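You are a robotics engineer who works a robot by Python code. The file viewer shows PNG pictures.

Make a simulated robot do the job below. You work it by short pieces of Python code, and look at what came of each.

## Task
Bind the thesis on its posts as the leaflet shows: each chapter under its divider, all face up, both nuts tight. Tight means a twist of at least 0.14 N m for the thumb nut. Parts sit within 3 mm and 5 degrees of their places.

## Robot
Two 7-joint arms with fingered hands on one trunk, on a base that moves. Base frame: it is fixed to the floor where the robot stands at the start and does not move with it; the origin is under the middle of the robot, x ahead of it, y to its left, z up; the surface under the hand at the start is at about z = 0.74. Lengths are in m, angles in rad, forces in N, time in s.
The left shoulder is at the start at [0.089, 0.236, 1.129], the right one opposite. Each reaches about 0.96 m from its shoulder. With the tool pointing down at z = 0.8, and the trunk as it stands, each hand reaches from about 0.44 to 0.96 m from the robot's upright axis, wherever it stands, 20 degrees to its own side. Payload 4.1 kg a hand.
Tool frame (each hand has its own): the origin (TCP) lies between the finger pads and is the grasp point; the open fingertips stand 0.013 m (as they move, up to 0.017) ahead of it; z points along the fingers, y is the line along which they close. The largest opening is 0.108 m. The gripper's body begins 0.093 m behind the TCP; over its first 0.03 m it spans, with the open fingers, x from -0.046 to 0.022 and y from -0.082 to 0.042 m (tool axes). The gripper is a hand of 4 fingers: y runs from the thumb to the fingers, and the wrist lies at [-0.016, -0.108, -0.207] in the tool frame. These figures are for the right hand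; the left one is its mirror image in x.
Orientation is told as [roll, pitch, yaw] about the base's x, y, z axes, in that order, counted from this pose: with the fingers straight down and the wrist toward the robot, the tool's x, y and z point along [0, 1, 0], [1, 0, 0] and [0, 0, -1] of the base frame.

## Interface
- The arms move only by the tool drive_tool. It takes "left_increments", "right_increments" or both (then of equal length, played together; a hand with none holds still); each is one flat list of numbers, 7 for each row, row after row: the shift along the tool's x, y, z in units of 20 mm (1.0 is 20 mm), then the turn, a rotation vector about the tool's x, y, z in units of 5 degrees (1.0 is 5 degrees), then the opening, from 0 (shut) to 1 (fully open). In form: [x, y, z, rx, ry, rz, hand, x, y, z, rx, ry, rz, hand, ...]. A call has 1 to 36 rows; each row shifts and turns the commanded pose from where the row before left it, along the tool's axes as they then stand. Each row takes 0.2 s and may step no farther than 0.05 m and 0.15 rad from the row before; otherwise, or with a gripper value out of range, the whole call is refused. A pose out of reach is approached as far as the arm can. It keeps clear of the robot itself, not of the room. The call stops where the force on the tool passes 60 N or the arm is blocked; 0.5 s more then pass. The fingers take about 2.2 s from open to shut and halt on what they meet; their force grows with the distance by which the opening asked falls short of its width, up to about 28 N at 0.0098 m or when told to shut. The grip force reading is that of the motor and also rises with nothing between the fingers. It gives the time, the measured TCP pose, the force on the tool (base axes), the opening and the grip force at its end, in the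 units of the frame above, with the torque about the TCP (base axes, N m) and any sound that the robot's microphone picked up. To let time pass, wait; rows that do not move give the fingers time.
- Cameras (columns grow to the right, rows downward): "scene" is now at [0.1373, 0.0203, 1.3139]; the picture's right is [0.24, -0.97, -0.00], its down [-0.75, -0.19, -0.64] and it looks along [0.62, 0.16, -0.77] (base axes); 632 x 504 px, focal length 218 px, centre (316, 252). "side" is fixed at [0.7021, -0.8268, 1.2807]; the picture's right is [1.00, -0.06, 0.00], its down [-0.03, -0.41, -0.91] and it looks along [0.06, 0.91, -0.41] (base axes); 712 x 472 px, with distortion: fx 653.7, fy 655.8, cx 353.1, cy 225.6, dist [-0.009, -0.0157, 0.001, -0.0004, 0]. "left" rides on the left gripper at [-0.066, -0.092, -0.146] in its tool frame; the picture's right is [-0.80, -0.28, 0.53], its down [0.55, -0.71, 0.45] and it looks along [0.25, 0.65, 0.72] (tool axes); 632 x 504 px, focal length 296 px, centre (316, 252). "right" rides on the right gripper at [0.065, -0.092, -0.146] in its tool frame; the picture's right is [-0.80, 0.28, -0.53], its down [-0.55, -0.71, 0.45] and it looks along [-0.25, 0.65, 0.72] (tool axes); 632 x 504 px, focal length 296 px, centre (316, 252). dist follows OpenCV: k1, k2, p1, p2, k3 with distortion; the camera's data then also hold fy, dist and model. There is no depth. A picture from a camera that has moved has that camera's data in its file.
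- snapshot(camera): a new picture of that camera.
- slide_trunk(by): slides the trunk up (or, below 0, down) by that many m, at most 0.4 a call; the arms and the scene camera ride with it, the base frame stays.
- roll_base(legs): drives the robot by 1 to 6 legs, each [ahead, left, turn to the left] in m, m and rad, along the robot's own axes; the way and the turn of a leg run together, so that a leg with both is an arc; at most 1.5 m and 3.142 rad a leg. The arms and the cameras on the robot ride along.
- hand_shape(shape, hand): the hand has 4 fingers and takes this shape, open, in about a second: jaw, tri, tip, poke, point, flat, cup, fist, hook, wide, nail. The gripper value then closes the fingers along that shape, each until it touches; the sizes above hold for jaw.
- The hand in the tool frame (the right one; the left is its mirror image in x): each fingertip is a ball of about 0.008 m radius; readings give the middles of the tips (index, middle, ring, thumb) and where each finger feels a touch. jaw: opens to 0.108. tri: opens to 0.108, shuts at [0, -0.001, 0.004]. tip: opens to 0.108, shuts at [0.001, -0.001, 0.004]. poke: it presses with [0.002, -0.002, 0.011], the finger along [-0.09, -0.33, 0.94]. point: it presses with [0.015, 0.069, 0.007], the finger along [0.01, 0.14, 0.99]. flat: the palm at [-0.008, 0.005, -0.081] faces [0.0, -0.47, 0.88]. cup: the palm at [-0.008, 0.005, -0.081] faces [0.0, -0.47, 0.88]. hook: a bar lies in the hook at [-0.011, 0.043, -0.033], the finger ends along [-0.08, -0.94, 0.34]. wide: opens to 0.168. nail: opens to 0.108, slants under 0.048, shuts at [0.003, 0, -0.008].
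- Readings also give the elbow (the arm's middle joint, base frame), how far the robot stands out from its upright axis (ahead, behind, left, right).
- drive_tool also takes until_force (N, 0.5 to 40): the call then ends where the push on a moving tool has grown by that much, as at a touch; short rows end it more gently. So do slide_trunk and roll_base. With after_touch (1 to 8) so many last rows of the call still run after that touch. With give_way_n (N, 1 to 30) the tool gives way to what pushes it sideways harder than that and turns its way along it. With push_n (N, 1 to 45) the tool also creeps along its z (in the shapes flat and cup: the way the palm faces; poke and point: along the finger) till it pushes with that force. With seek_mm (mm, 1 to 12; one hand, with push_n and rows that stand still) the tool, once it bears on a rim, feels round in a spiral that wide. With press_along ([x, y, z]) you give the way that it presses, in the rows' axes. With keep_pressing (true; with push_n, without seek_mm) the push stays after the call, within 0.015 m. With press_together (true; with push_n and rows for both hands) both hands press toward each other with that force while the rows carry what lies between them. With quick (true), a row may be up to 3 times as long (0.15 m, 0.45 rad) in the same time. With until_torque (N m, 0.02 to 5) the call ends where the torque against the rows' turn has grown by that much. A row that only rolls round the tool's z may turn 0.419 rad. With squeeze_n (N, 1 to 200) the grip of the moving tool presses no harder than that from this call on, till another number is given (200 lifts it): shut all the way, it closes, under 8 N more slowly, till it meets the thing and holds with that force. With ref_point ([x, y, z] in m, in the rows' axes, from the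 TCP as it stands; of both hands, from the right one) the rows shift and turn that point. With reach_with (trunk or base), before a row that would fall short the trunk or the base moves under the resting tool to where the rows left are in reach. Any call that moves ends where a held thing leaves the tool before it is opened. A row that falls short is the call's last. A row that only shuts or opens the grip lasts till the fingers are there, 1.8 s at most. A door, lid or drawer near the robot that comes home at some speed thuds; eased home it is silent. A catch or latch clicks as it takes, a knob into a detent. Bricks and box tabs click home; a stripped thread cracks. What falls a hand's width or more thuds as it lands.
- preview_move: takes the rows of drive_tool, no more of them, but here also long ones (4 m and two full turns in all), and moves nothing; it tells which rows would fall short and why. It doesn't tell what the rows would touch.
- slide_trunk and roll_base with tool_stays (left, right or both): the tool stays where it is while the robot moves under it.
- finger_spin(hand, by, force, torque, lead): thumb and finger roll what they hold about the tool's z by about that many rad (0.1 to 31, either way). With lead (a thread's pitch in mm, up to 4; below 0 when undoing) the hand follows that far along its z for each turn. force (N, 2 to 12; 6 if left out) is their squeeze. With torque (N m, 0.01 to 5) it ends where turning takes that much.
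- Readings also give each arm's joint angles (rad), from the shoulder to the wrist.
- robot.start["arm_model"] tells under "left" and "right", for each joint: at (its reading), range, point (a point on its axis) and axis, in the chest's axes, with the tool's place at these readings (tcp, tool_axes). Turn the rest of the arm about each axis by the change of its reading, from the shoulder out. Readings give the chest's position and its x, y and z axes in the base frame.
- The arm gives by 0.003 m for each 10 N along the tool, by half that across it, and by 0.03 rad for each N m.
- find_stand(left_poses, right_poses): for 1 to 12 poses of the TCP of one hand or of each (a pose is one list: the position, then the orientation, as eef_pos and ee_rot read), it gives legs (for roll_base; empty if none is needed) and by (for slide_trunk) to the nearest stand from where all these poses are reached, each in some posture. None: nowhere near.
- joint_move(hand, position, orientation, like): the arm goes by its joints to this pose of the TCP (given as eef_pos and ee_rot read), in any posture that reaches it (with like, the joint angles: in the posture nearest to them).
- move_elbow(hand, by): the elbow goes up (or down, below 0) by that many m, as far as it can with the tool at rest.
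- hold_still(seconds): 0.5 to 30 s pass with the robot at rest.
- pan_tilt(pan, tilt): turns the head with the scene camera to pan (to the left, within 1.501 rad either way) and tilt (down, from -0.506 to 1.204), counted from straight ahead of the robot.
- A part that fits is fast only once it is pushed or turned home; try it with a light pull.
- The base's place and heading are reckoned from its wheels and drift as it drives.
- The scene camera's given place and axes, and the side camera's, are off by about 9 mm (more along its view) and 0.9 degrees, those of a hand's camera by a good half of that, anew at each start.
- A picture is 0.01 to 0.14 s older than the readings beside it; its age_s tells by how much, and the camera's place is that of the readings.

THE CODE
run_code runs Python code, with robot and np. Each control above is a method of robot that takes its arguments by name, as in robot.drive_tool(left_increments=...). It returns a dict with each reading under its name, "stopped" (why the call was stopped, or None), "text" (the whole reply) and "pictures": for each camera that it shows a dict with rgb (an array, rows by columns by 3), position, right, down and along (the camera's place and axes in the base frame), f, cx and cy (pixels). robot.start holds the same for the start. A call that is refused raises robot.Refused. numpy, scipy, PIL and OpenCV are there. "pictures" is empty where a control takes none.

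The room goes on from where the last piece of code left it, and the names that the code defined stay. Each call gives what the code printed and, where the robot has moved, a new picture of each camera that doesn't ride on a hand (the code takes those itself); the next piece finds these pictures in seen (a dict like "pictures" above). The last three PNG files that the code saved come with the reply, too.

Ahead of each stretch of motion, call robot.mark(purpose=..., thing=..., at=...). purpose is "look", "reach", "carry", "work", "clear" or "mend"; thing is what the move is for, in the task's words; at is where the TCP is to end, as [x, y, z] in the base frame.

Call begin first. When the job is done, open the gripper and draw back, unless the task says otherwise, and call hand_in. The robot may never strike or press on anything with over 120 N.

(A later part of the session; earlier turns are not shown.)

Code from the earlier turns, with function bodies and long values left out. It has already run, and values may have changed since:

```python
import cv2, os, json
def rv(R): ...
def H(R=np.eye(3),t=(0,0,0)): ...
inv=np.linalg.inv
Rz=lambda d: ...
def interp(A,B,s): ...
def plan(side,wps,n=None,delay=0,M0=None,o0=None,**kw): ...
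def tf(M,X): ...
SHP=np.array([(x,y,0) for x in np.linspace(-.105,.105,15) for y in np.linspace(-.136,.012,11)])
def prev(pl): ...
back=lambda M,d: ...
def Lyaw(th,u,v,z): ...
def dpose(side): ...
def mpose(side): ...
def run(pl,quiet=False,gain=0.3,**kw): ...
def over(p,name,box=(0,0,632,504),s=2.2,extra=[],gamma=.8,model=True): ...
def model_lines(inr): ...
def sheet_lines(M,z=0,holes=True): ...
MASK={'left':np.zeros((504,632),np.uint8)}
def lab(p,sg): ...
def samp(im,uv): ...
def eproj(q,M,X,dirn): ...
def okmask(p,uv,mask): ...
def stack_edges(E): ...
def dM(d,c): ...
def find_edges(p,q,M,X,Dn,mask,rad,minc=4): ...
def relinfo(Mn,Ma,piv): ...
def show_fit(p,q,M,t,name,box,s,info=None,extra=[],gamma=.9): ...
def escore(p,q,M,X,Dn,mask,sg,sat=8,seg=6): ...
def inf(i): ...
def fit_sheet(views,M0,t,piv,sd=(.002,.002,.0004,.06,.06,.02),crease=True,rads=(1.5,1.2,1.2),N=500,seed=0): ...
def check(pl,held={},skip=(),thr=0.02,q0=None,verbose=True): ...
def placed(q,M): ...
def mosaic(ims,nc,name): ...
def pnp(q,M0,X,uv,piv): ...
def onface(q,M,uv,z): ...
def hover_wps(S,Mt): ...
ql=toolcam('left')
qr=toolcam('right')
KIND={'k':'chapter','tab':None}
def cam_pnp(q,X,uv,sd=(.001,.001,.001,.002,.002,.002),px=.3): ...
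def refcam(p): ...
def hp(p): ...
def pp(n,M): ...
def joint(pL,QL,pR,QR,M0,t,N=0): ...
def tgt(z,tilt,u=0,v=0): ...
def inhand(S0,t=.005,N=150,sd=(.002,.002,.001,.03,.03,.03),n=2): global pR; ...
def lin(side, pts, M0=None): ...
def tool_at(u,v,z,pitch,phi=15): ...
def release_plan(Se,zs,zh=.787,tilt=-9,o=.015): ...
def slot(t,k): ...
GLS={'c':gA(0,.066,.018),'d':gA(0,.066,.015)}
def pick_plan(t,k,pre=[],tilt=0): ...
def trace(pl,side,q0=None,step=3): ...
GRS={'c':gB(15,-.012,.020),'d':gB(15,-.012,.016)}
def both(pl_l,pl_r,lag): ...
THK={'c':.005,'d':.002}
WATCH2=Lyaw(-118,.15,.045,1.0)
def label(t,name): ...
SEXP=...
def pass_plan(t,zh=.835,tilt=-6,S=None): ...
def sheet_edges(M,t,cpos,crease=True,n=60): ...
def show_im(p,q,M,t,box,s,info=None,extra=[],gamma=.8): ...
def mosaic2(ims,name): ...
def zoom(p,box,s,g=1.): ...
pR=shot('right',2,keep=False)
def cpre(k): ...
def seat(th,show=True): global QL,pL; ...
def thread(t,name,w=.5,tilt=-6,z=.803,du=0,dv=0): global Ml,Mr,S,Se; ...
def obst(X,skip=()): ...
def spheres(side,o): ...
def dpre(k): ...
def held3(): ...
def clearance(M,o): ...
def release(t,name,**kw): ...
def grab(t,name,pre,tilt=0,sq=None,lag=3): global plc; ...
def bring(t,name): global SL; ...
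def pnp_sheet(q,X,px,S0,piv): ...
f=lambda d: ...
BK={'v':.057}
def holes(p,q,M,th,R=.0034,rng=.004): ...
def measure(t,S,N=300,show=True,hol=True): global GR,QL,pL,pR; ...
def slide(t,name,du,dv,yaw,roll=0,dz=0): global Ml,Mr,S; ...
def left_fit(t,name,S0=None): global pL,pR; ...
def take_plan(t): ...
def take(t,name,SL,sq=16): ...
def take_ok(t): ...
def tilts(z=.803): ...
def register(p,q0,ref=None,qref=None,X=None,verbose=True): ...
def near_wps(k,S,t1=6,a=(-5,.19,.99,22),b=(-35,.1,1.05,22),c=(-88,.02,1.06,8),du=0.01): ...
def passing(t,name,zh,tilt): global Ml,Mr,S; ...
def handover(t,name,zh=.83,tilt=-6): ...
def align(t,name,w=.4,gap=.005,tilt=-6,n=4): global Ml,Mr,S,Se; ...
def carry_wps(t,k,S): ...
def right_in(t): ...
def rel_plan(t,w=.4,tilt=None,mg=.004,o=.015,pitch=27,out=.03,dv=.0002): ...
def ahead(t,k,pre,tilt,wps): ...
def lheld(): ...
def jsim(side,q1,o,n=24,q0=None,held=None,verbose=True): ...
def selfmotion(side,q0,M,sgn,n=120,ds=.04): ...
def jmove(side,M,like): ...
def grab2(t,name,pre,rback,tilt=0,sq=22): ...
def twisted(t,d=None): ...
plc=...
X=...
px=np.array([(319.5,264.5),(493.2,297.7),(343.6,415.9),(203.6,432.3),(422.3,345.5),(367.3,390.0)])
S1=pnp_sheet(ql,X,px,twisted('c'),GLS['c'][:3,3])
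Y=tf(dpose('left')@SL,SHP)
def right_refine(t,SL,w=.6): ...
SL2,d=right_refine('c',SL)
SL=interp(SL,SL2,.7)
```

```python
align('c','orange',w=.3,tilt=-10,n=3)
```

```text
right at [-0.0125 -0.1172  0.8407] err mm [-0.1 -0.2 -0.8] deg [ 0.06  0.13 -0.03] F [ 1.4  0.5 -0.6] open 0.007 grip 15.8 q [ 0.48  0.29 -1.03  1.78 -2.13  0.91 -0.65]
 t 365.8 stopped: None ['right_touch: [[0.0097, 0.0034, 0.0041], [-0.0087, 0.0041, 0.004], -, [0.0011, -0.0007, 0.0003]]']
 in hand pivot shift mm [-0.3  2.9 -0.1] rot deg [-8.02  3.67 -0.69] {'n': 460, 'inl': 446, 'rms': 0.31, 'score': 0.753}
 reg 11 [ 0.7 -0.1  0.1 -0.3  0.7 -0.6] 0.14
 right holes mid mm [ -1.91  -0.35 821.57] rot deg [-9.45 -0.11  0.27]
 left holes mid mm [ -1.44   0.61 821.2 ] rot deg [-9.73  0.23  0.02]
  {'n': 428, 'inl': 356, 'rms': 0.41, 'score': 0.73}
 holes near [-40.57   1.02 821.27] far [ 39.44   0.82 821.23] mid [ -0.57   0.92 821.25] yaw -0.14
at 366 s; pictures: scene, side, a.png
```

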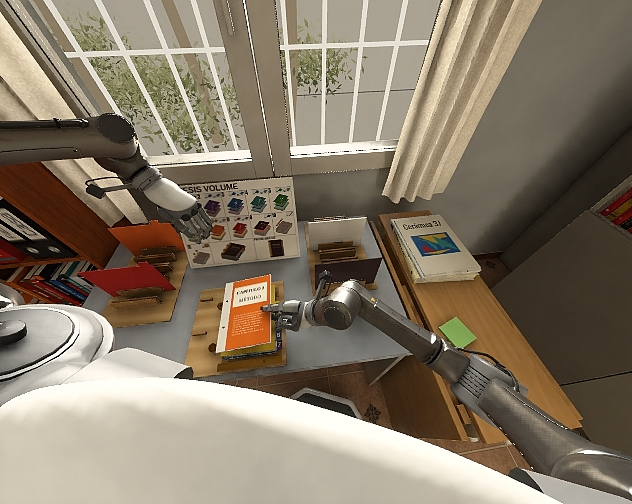

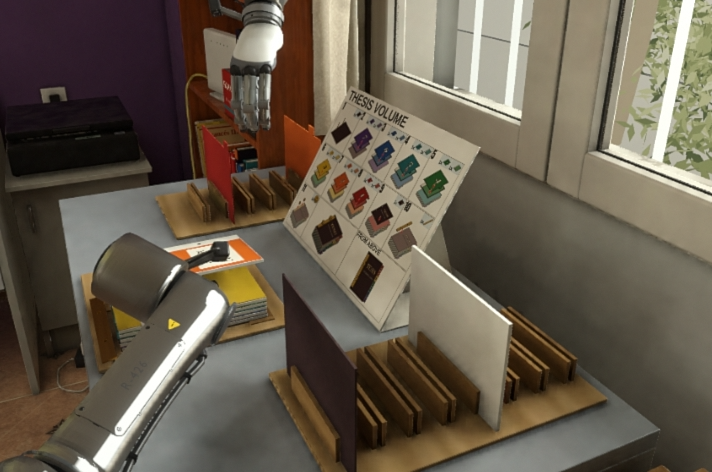

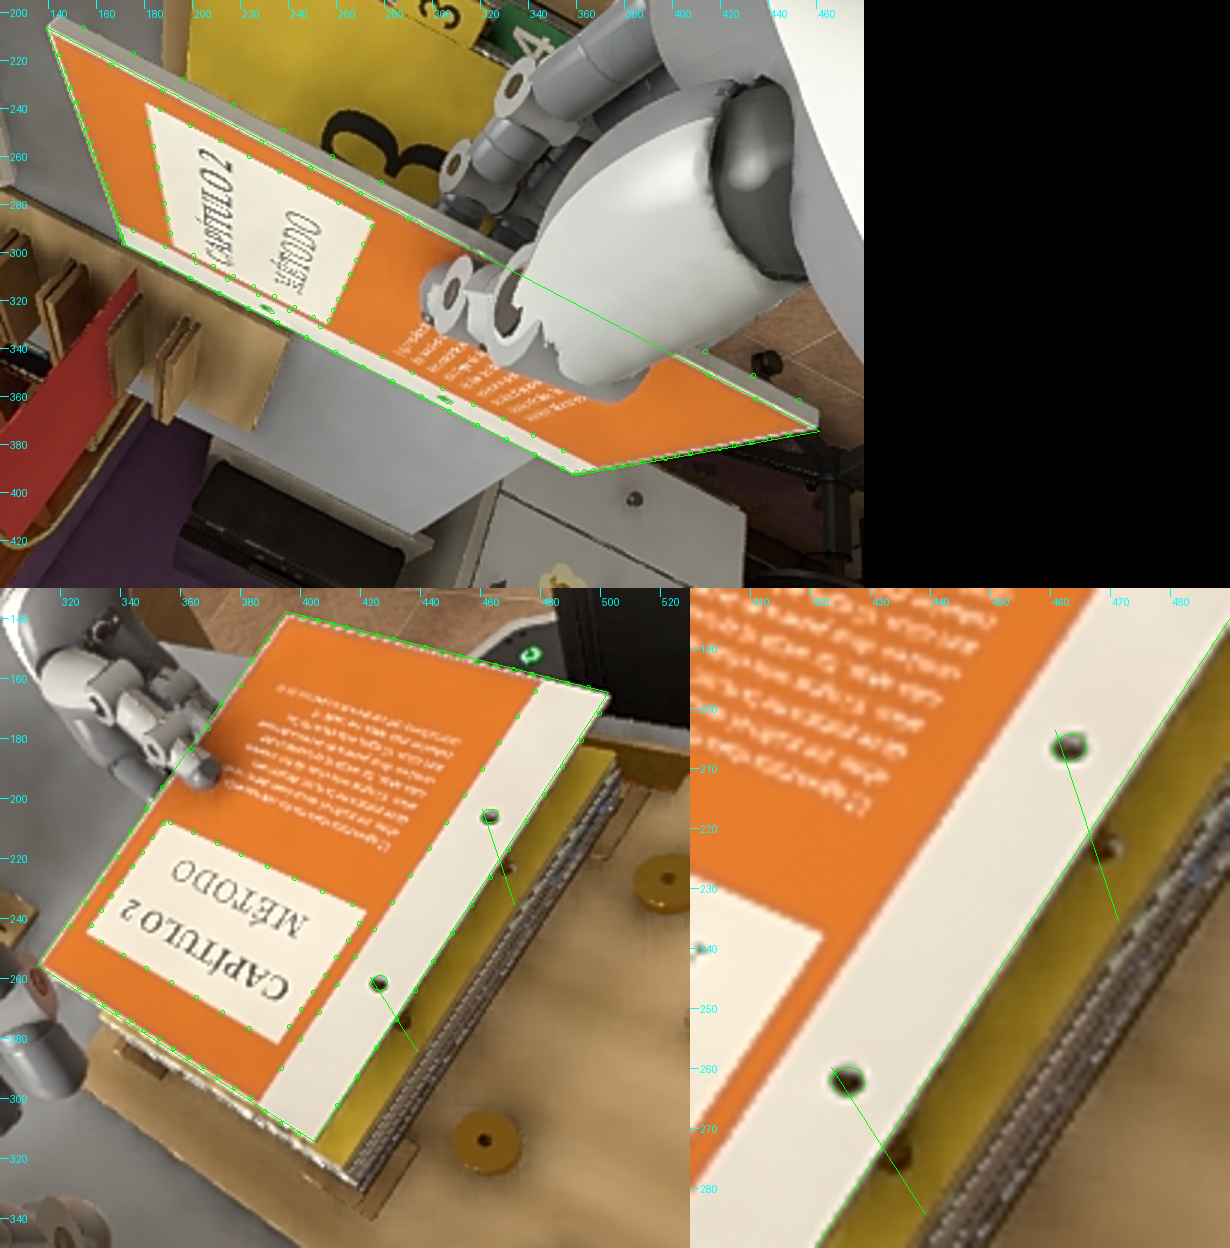

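```python
thread('c','orange',w=.2,z=.805,tilt=-10,du=.0001,dv=-.0001)
```

```text
right at [-0.0122 -0.1185  0.8279] err mm [-0.5 -0.9  1.8] deg [ 0.02  0.19 -0.03] F [0.4 0.2 2.7] open 0.0066 grip 15.9 q [ 0.48  0.29 -1.04  1.75 -2.13  0.89 -0.68]
 t 367.9 stopped: None ['right_touch: [[0.0087, 0.004, 0.0047], [-0.0092, 0.0032, 0.0038], -, [0.0009, -0.0028, 0.0011]]']
 in hand pivot shift mm [-0.2  4.8 -1.1] rot deg [-7.22  4.82 -0.77] {'n': 459, 'inl': 442, 'rms': 0.25, 'score': 0.751}
 reg 11 [ 0.7 -0.2 -0.1 -0.8  0.7 -0.7] 0.14
 right holes mid mm [ -1.02   0.68 806.11] rot deg [-9.16  0.91  0.2 ]
 left holes mid mm [ -1.28  -0.88 805.17] rot deg [-9.03  0.67  0.2 ]
  {'n': 435, 'inl': 381, 'rms': 0.36, 'score': 0.731}
at 368 s; pictures: scene, side, a.png
```

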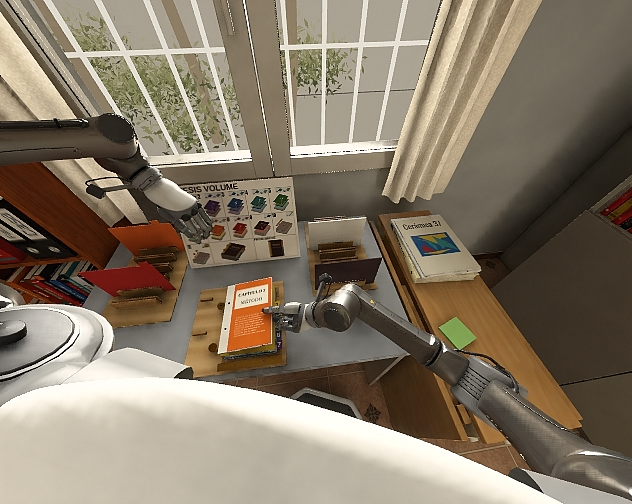

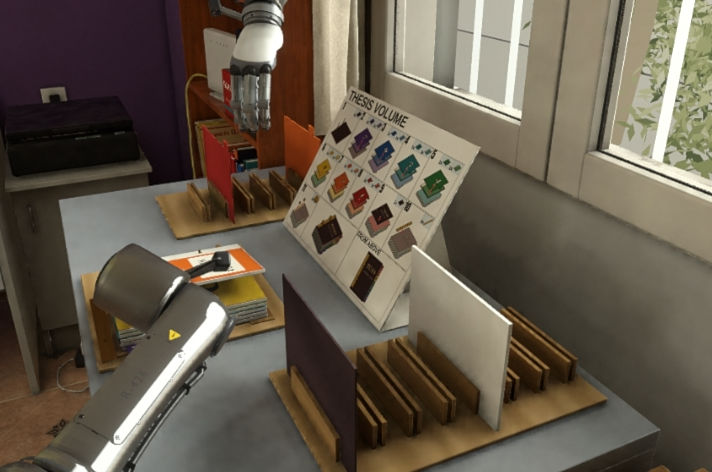

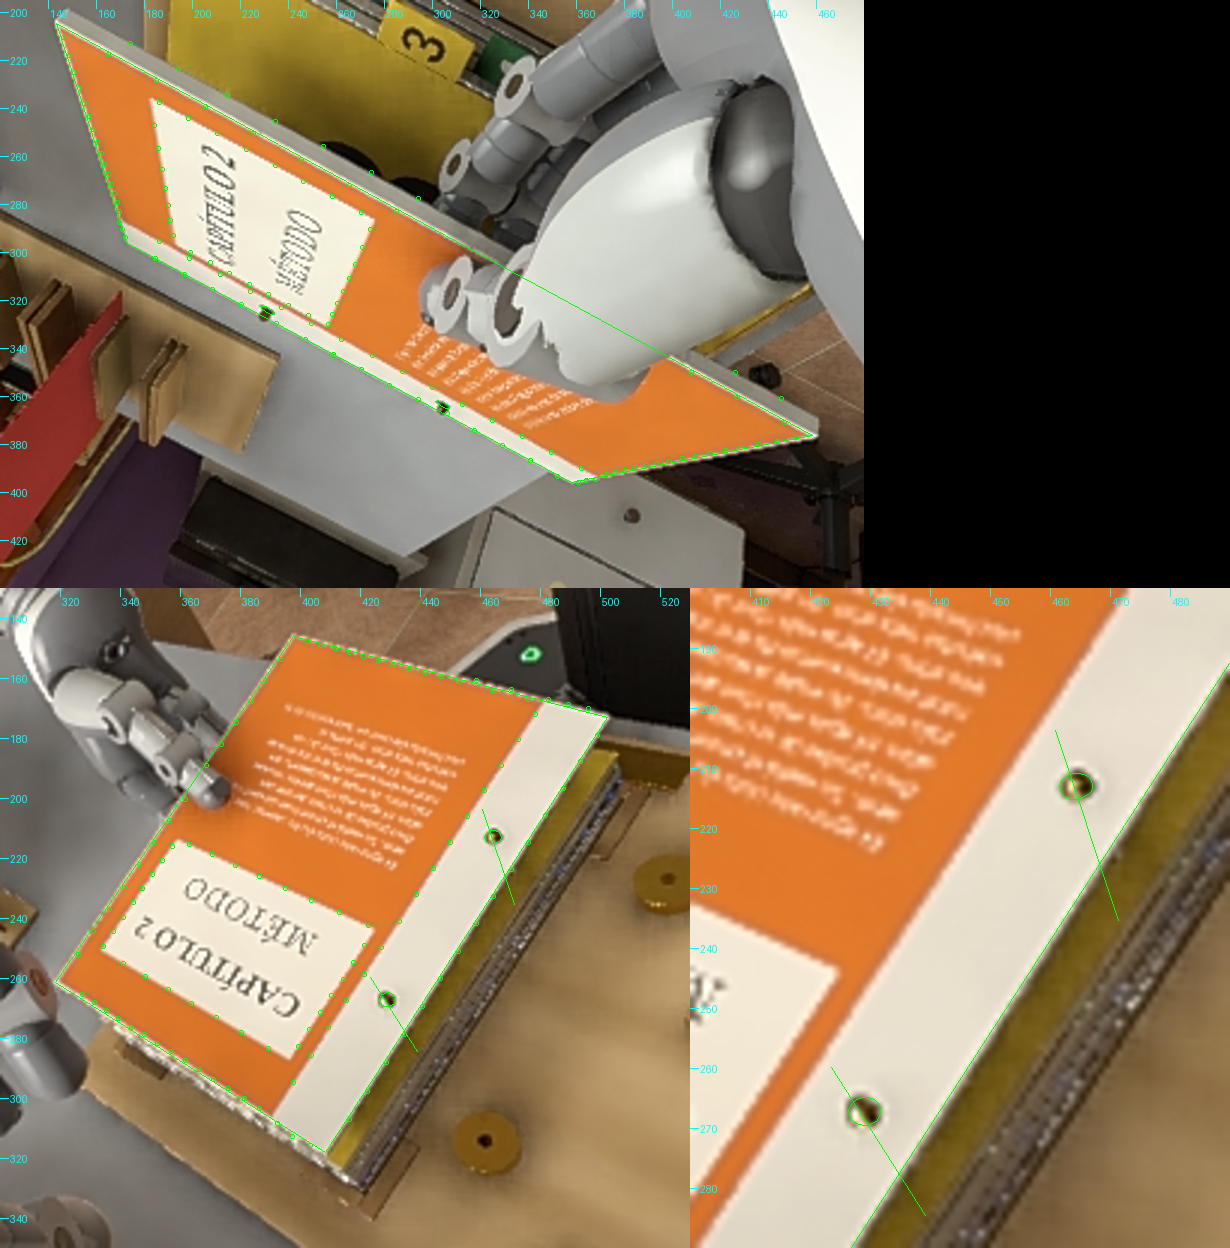

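```python
print(clearance(dpose('right'),.0066))
release('c','orange',w=.4,tilt=-13,mg=.007,dv=0,pitch=25,o=.014)
```

```text
(np.float64(0.004729770711026699), 'stack')
 zh 0.8006 A [-0.0118 -0.1159  0.829 ] B [-0.0118 -0.1169  0.8211] rows 14 [8, 10, 7, 9, 11, 12, 12, 12, 10, 11, 12, 16, 32, 47]
   right at [-0.0214 -0.1781  0.8429] err mm [ 0.4 -1.3  1.8] deg [ 0.23  0.15 -0.19] F [-1.  -0.9  0. ] open 0.0227 grip 0.1 q [ 0.7   0.31 -1.05  1.98 -2.38  1.45 -0.35]
 t 371.6 stopped: None []
 reg 11 [ 0.7 -0.2  0.  -0.2  0.7 -0.5] 0.12
 seat holes mid mm [ -1.07   0.25 788.04] rot deg [ 0.18  0.18 -0.52]
  {'n': 424, 'inl': 330, 'rms': 0.37, 'score': 0.727}
{'z': 0.7906000000000001, 'n': 11}
at 372 s; pictures: scene, side, a.png
```

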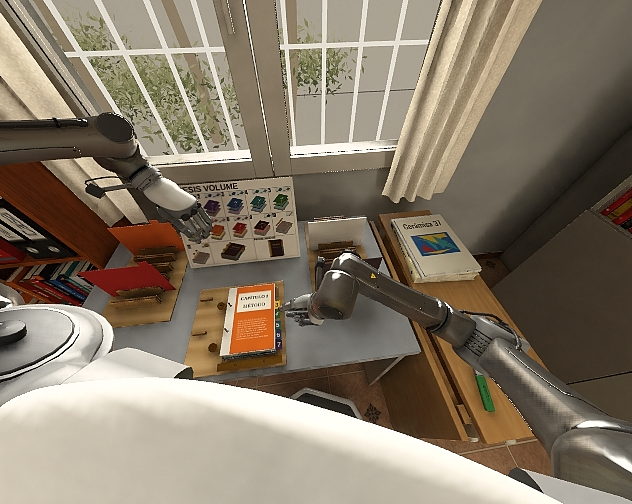

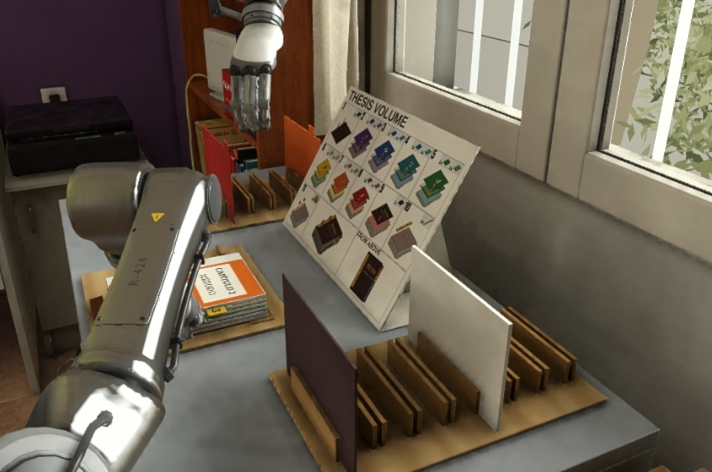

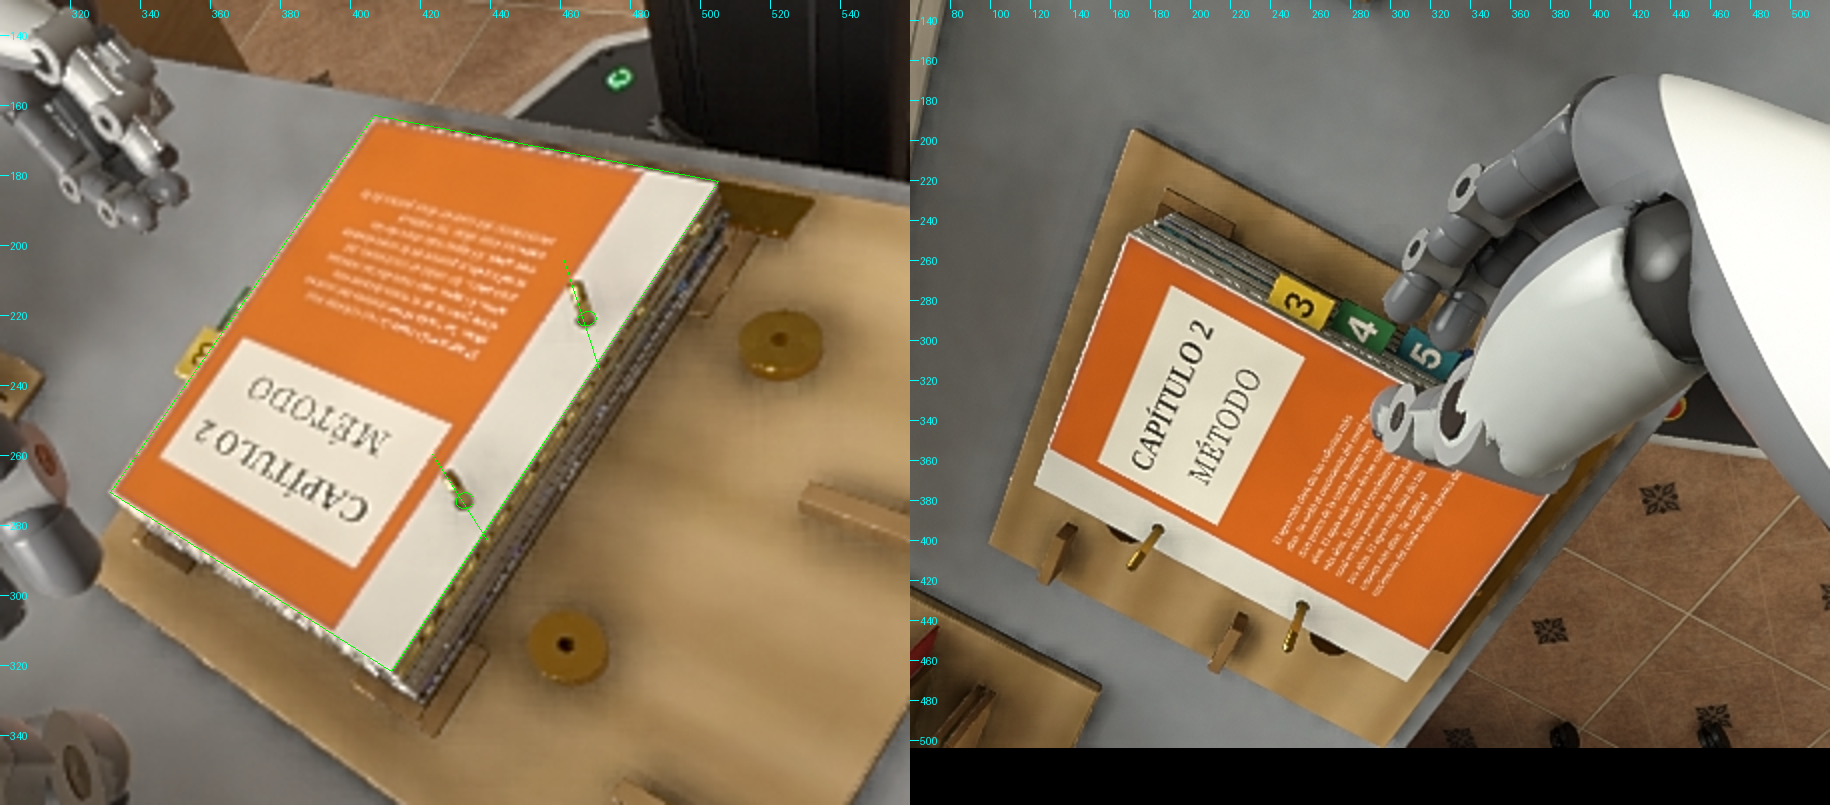

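```python
def pass_plan(t,zh=.835,tilt=-6,S=None):
    L0=dpose('left'); S=SEXP[t] if S is None else S; b=.053 if t=='d' else .048
    l=[(L0,.026)]+plan('left',[(back(L0,b),.026,1.3),(H(t=(-.005,.075,.042))@L0@H(Rz(-12)),.022),(WATCH2,.02)],o0=.026)
    w=hover_wps(S,tgt(zh,tilt)); rr=plan('right',w); rr=plan('right',w,n=int(len(rr)*1.1))
    return {'left':l,'right':[(dpose('right'),0)]*6+rr}
BK['v']=.05
grab('d','orange',[(Lyaw(-55,.21,.19,.99),.016)],tilt=0)
if lheld() and 'every row is in reach' in prev(plc): bring('d','orange')
```

```text
rows 22 near: {'left d5': (-3, 21)} [('left', 'margin 0.41 err 0.0000')]
 preview: ['every row is in reach']
   left at [0.3391 0.2536 0.8807] err mm [ 1.  -0.1 -0.6] deg [ 0.17  0.11 -0.08] F [-0.2  0.4  0.3] open 0.0001 grip 15.9 q [ 0.59  1.72 -1.28  1.67  0.89 -0.37  1.14]
 t 377.2 stopped: None ['left_touch: [[-0.0096, 0.0005, 0.003], [0.01, -0.0007, 0.0026], [0.0271, -0.0004, 0.0005], [-0.0014, -0.0026, 0.0027]]']
 rows 33 near: {'left sheet desk': (6, 0), 'left sheet leaflet': (26, 5), 'left sheet rackD': (-32, 0), 'left sheet right': (21, 30)} [('left', 'margin 0.36 err 0.0000'), ('right', 'margin 0.39 err 0.0000')]
 preview: ['every row is in reach']
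 preview: ['every row is in reach']
   left at [ 0.1076 -0.0807  1.0245] err mm [ 0.5 -0.5 -0.5] deg [0.28 0.26 0.17] F [-0.   0.5  0.7] open 0.0001 grip 16.3 q [ 1.31  1.46 -1.23  2.07  2.41 -1.46 -1.64]
   right at [ 0.1453 -0.1619  1.0723] err mm [-0.3  0.7  0. ] deg [-0.25  0.01 -0.04] F [-0.5 -0.   0.3] open 0.0287 grip 0.2 q [ 1.48  0.31 -1.03  1.51 -1.89  1.15 -2.39]
 t 384.3 stopped: None ['left_touch: [[-0.0097, 0.001, 0.0037], [0.0091, -0.0001, 0.0028], [0.0267, -0.0014, -0.0006], [-0.001, -0.0009, 0.0023]]']
 left in hand pivot shift mm [-0.  -2.4 -0.6] rot deg [-3.96 -6.68 -1.61] {'n': 186, 'inl': 173, 'rms': 0.27, 'score': 0.72}
at 384 s; pictures: scene, side, a.png, b.png
```

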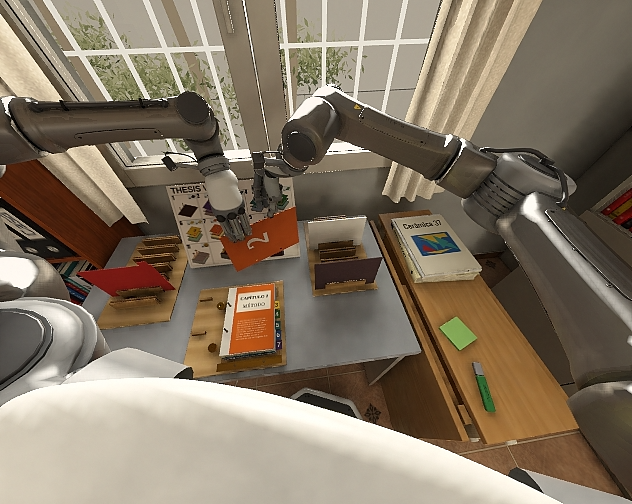

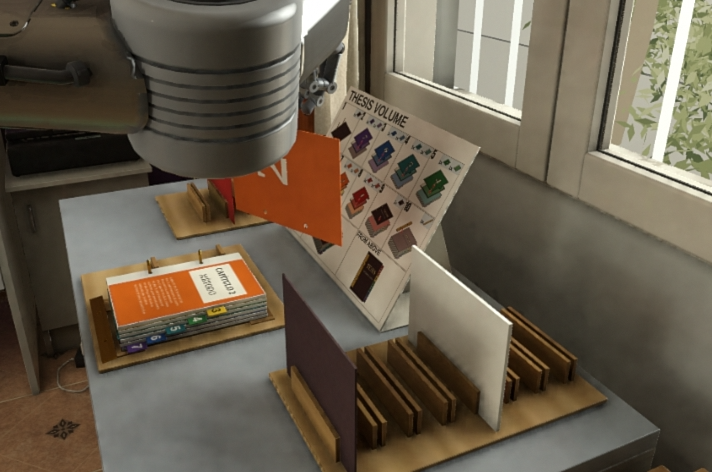

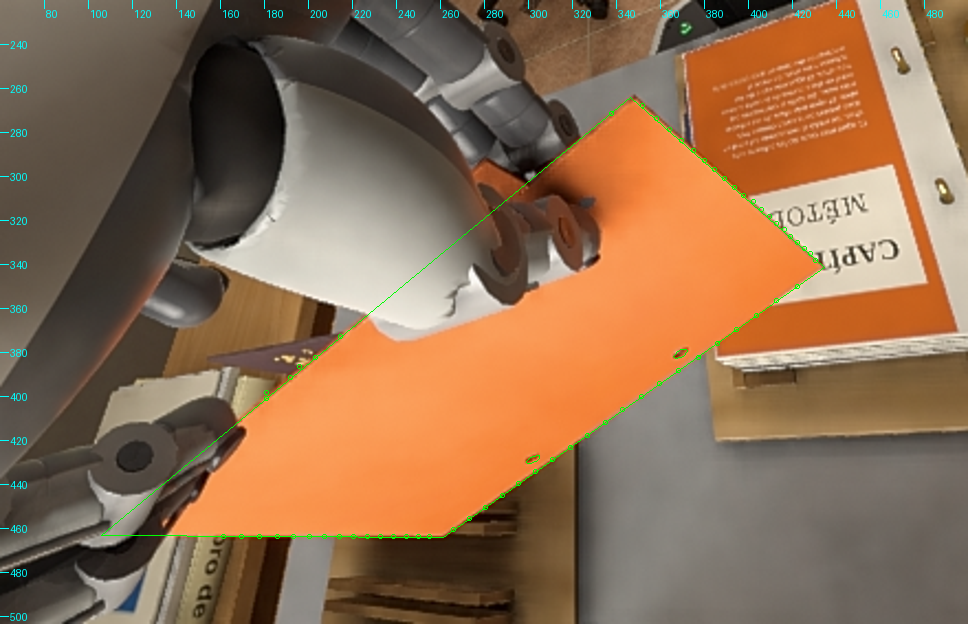

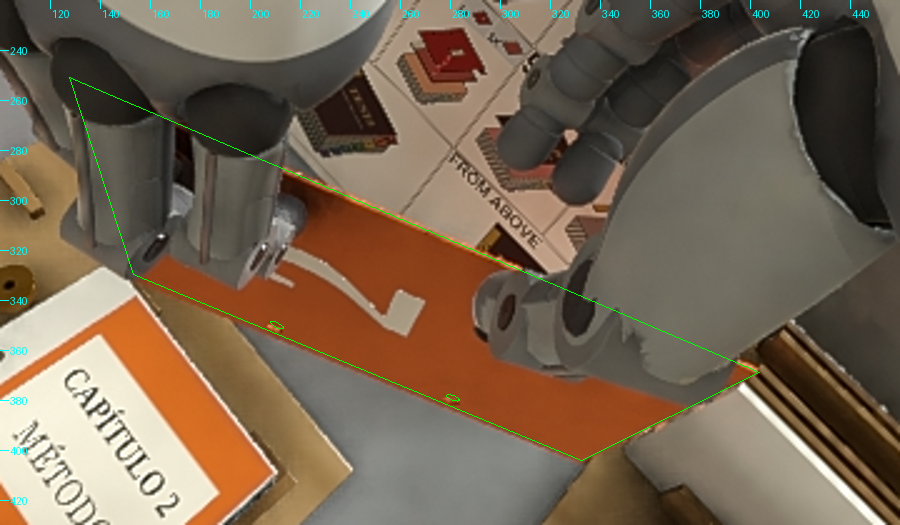

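```python
SEXP['d']=inv(GRS['d'])@dM(np.r_[-.0003,.001,.001,np.radians([2.,0,.3])],GRS['d'][:3,3])
handover('d','orange',zh=.831,tilt=-10)
```

```text
rows 6 near: {'hands ': (29, 5), 'left sheet right': (0, 5)} [('right', 'margin 0.60 err 0.0000')]
 preview: ['every row is in reach']
   right at [ 0.1396 -0.1504  1.0263] err mm [-1.6  0.2 -0.5] deg [-0.06  0.   -0.31] F [-0.1  0.7  0.9] open 0.0002 grip 16.0 q [ 1.43  0.28 -1.09  1.54 -1.99  1.09 -2.34]
 t 387.1 stopped: None ['left_touch: [[-0.0093, 0.0007, 0.0047], [0.0082, -0.0014, 0.0033], [0.0273, -0.0021, -0.0001], [-0.0015, -0.0013, 0.0032]]', 'right_touch: [[0.0089, 0.0018, 0.0039], [-0.0084, 0.0008, 0.0043], -, [0.0001, -0.0005, 0.0036]]']
 held True
 rows 28 near: {'right sheet left': (11, 1)} [('left', 'margin 0.36 err 0.0000'), ('right', 'margin 0.59 err 0.0000')]
 preview: ['every row is in reach']
   left at [0.1501 0.046  0.9998] err mm [ 0.1  1.  -0.2] deg [-0.26 -0.12 -0.05] F [ 0.4 -1.2  0.2] open 0.0208 grip 0.1 q [ 1.15  1.79 -1.3   2.    2.42 -1.15 -1.46]
   right at [-0.0122 -0.119   0.8516] err mm [-0.5  0.4  0.5] deg [-0.02 -0.02  0.15] F [-0.   1.  -0.1] open 0.0002 grip 15.7 q [ 0.56  0.23 -0.99  1.86 -2.29  1.2  -0.43]
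 t 394.4 stopped: None ['right_touch: [[0.0103, 0.0017, 0.0039], [-0.0094, 0.0018, 0.0039], -, [0.001, -0.0014, 0.0038]]']
 in hand pivot shift mm [0.2 0.8 0.4] rot deg [2.47 4.5  0.34] {'n': 231, 'inl': 218, 'rms': 0.25, 'score': 0.747}
 reg 10 [ 0.6  0.4  0.  -0.1  0.9  0.7] 0.12
 right holes mid mm [  0.21  -0.67 830.35] rot deg [-9.56  4.49 -0.37]
 left holes mid mm [  1.35   0.81 829.96] rot deg [-9.32  4.5  -0.56]
  {'n': 214, 'inl': 194, 'rms': 0.33, 'score': 0.729}
 holes near [-38.37   1.64 833.03] far [ 41.29   0.39 826.86] mid [  1.46   1.02 829.94] yaw -0.90
{-6: (np.float64(-2.4), np.float64(-6.4)), -7: (np.float64(-0.4), np.float64(-4.0)), -8: (np.float64(1.4), np.float64(-1.7)), -9: (np.float64(3.4), np.float64(0.7)), -10: (np.float64(5.6), np.float64(3.1)), -11: (np.float64(7.8), np.float64(5.3)), -12: (np.float64(10.0), np.float64(7.4))}
at 394 s; pictures: scene, side, a.png
```

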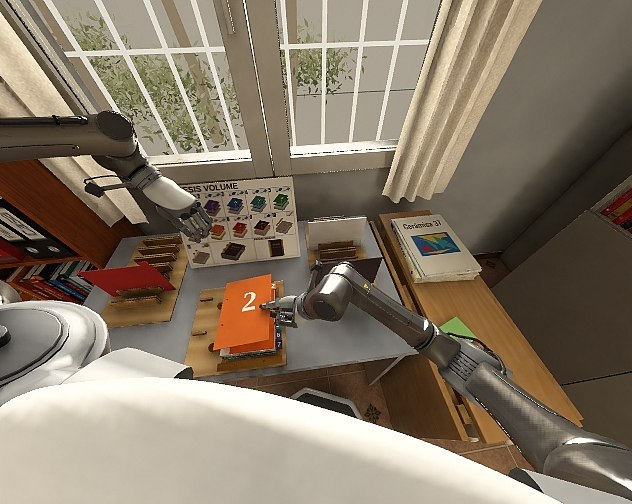

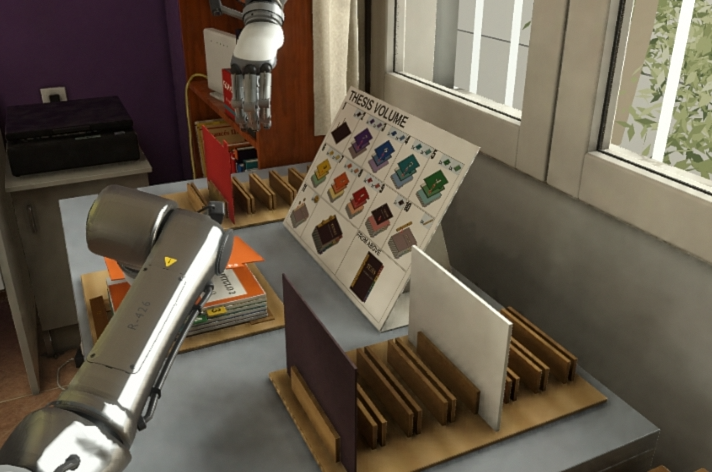

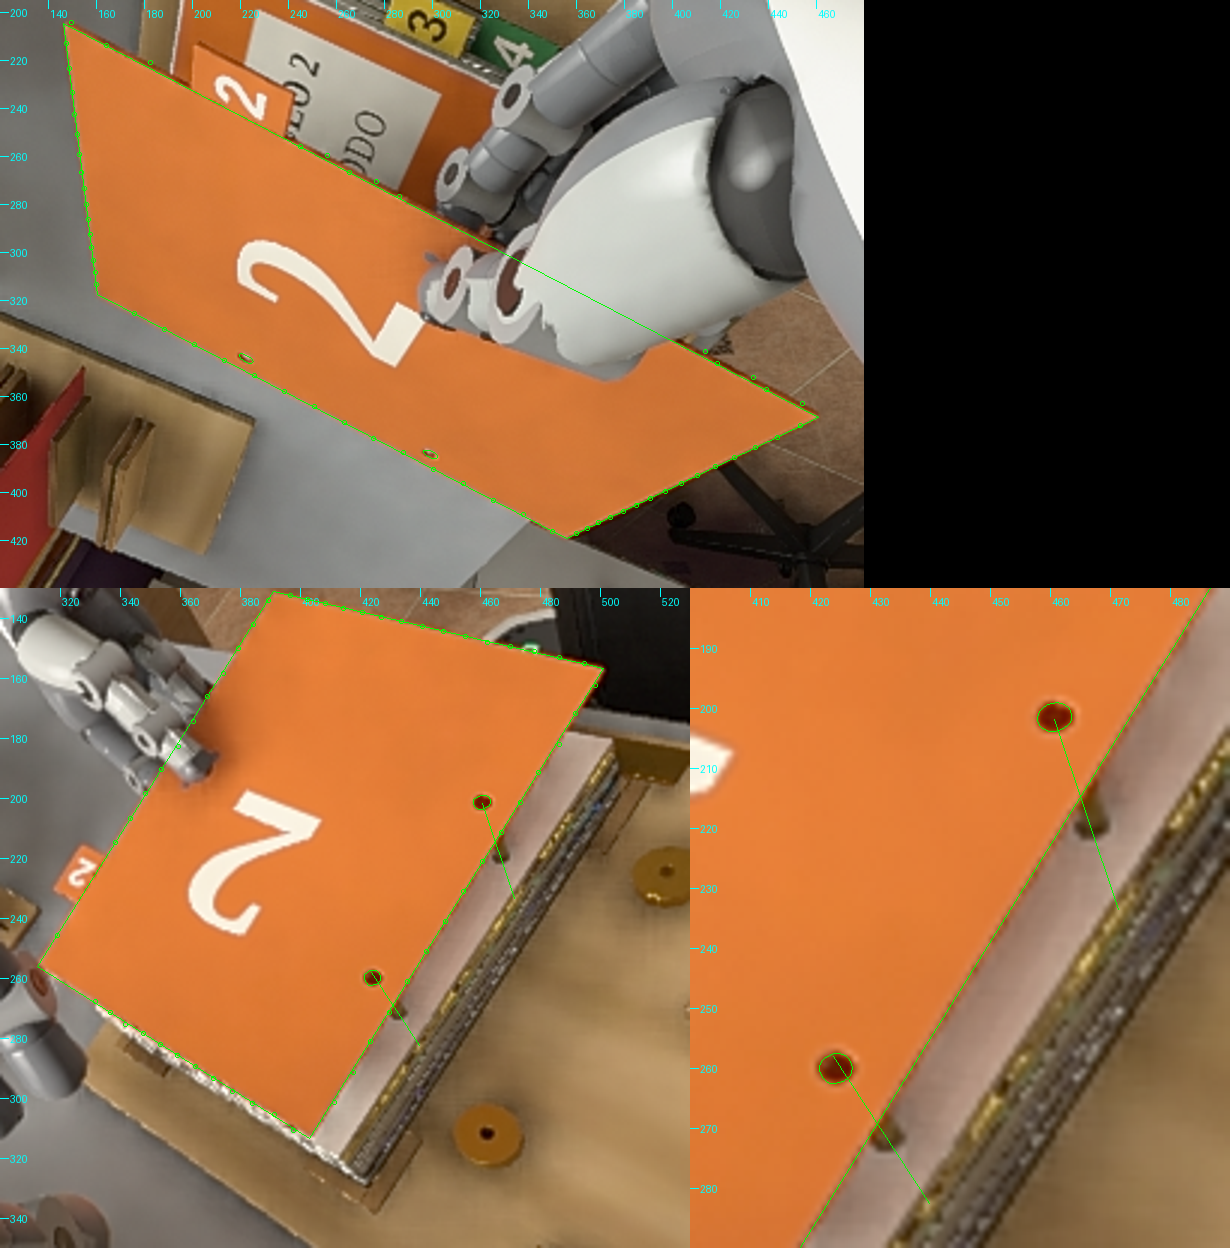

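```python
align('d','orange',w=.25,tilt=-10.5,n=3)
```

```text
right at [-0.0118 -0.1195  0.8419] err mm [ 1.1  0.2 -0.1] deg [ 0.16  0.02 -0.07] F [0.4 0.7 0.8] open 0.0002 grip 16.0 q [ 0.54  0.25 -1.02  1.87 -2.35  1.14 -0.46]
 t 395.9 stopped: None ['right_touch: [[0.0095, 0.0019, 0.0033], [-0.0083, 0.0008, 0.0041], -, [0.0011, -0.0009, 0.0025]]']
 in hand pivot shift mm [0.2 1.  0.3] rot deg [2.35 4.62 0.48] {'n': 230, 'inl': 222, 'rms': 0.25, 'score': 0.753}
 reg 9 [ 0.7  0.4  0.1 -0.4  0.9  0.5] 0.08
 right holes mid mm [ -0.9   -1.56 819.21] rot deg [-10.62   0.14   0.14]
 left holes mid mm [  0.68  -0.11 818.74] rot deg [-10.27   0.22  -0.06]
  {'n': 214, 'inl': 195, 'rms': 0.3, 'score': 0.728}
 holes near [-38.94   0.27 818.89] far [ 40.64  -0.05 818.7 ] mid [  0.85   0.11 818.8 ] yaw -0.23
at 396 s; pictures: scene, side, a.png
```

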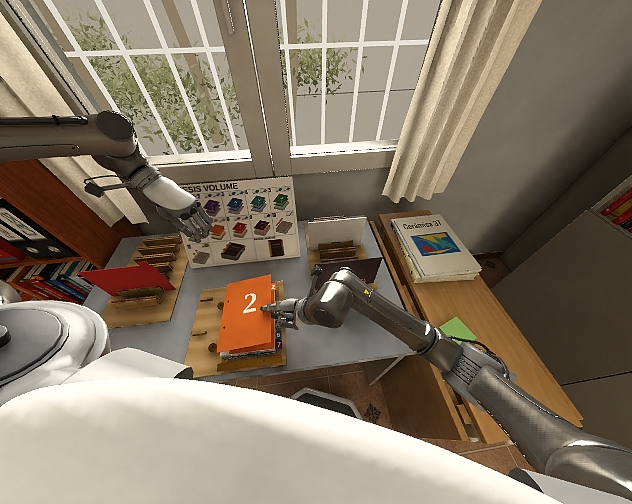

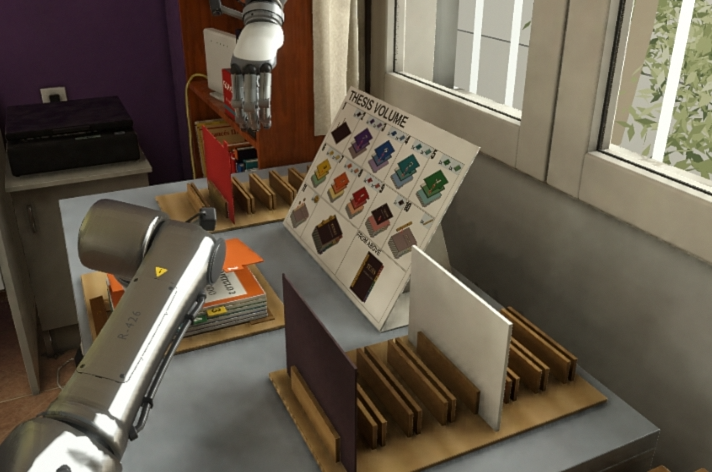

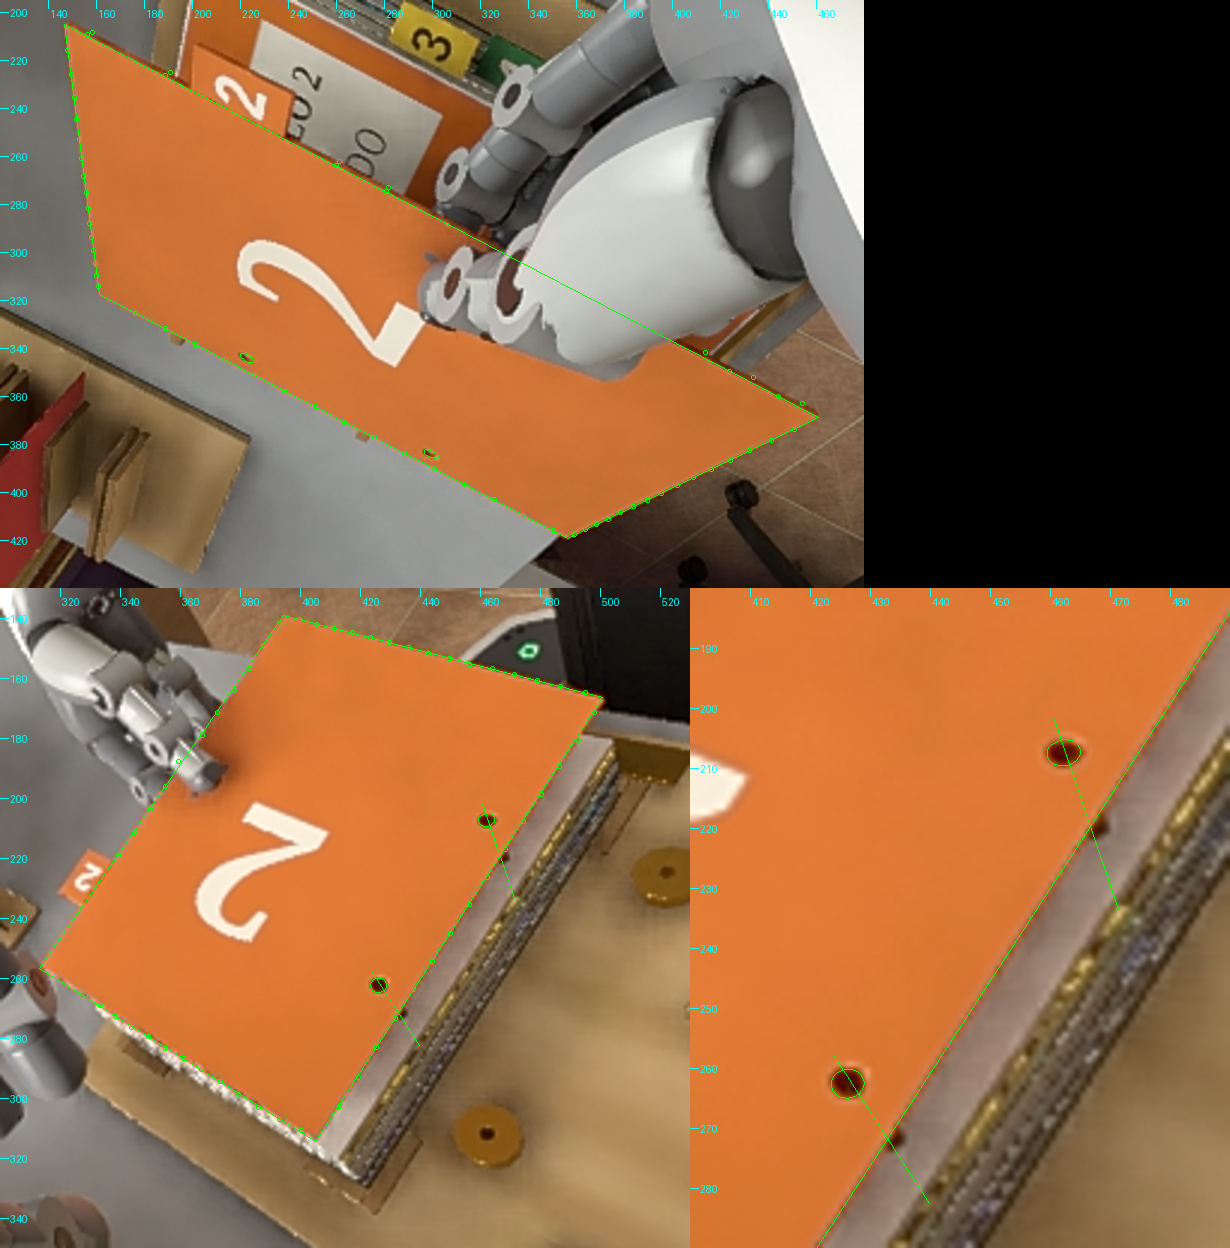

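```python
thread('d','orange',w=.25,z=.805,tilt=-10.5,du=-.0003,dv=.0001)
```

```text
right at [-0.013  -0.1195  0.8287] err mm [ 0.6 -0.3  0.6] deg [ 0.02  0.1  -0.26] F [ 0.1 -0.3 -0.3] open 0.0002 grip 16.4 q [ 0.53  0.25 -1.03  1.85 -2.35  1.12 -0.48]
 t 398.0 stopped: None ['right_touch: [[0.0104, 0.0018, 0.0036], [-0.0095, 0.0009, 0.0033], -, [0.0007, -0.0003, 0.0032]]']
 in hand pivot shift mm [-0.2  1.1  0.2] rot deg [3.12 4.65 0.84] {'n': 222, 'inl': 206, 'rms': 0.26, 'score': 0.745}
 reg 10 [ 0.5  0.5 -0.1 -0.2  0.8  0.3] 0.12
 right holes mid mm [ -3.55  -0.46 807.18] rot deg [-9.85  0.09  0.54]
 left holes mid mm [ -2.09   0.01 806.79] rot deg [-9.59  0.11  0.33]
  {'n': 204, 'inl': 171, 'rms': 0.28, 'score': 0.733}
at 398 s; pictures: scene, side, a.png
```

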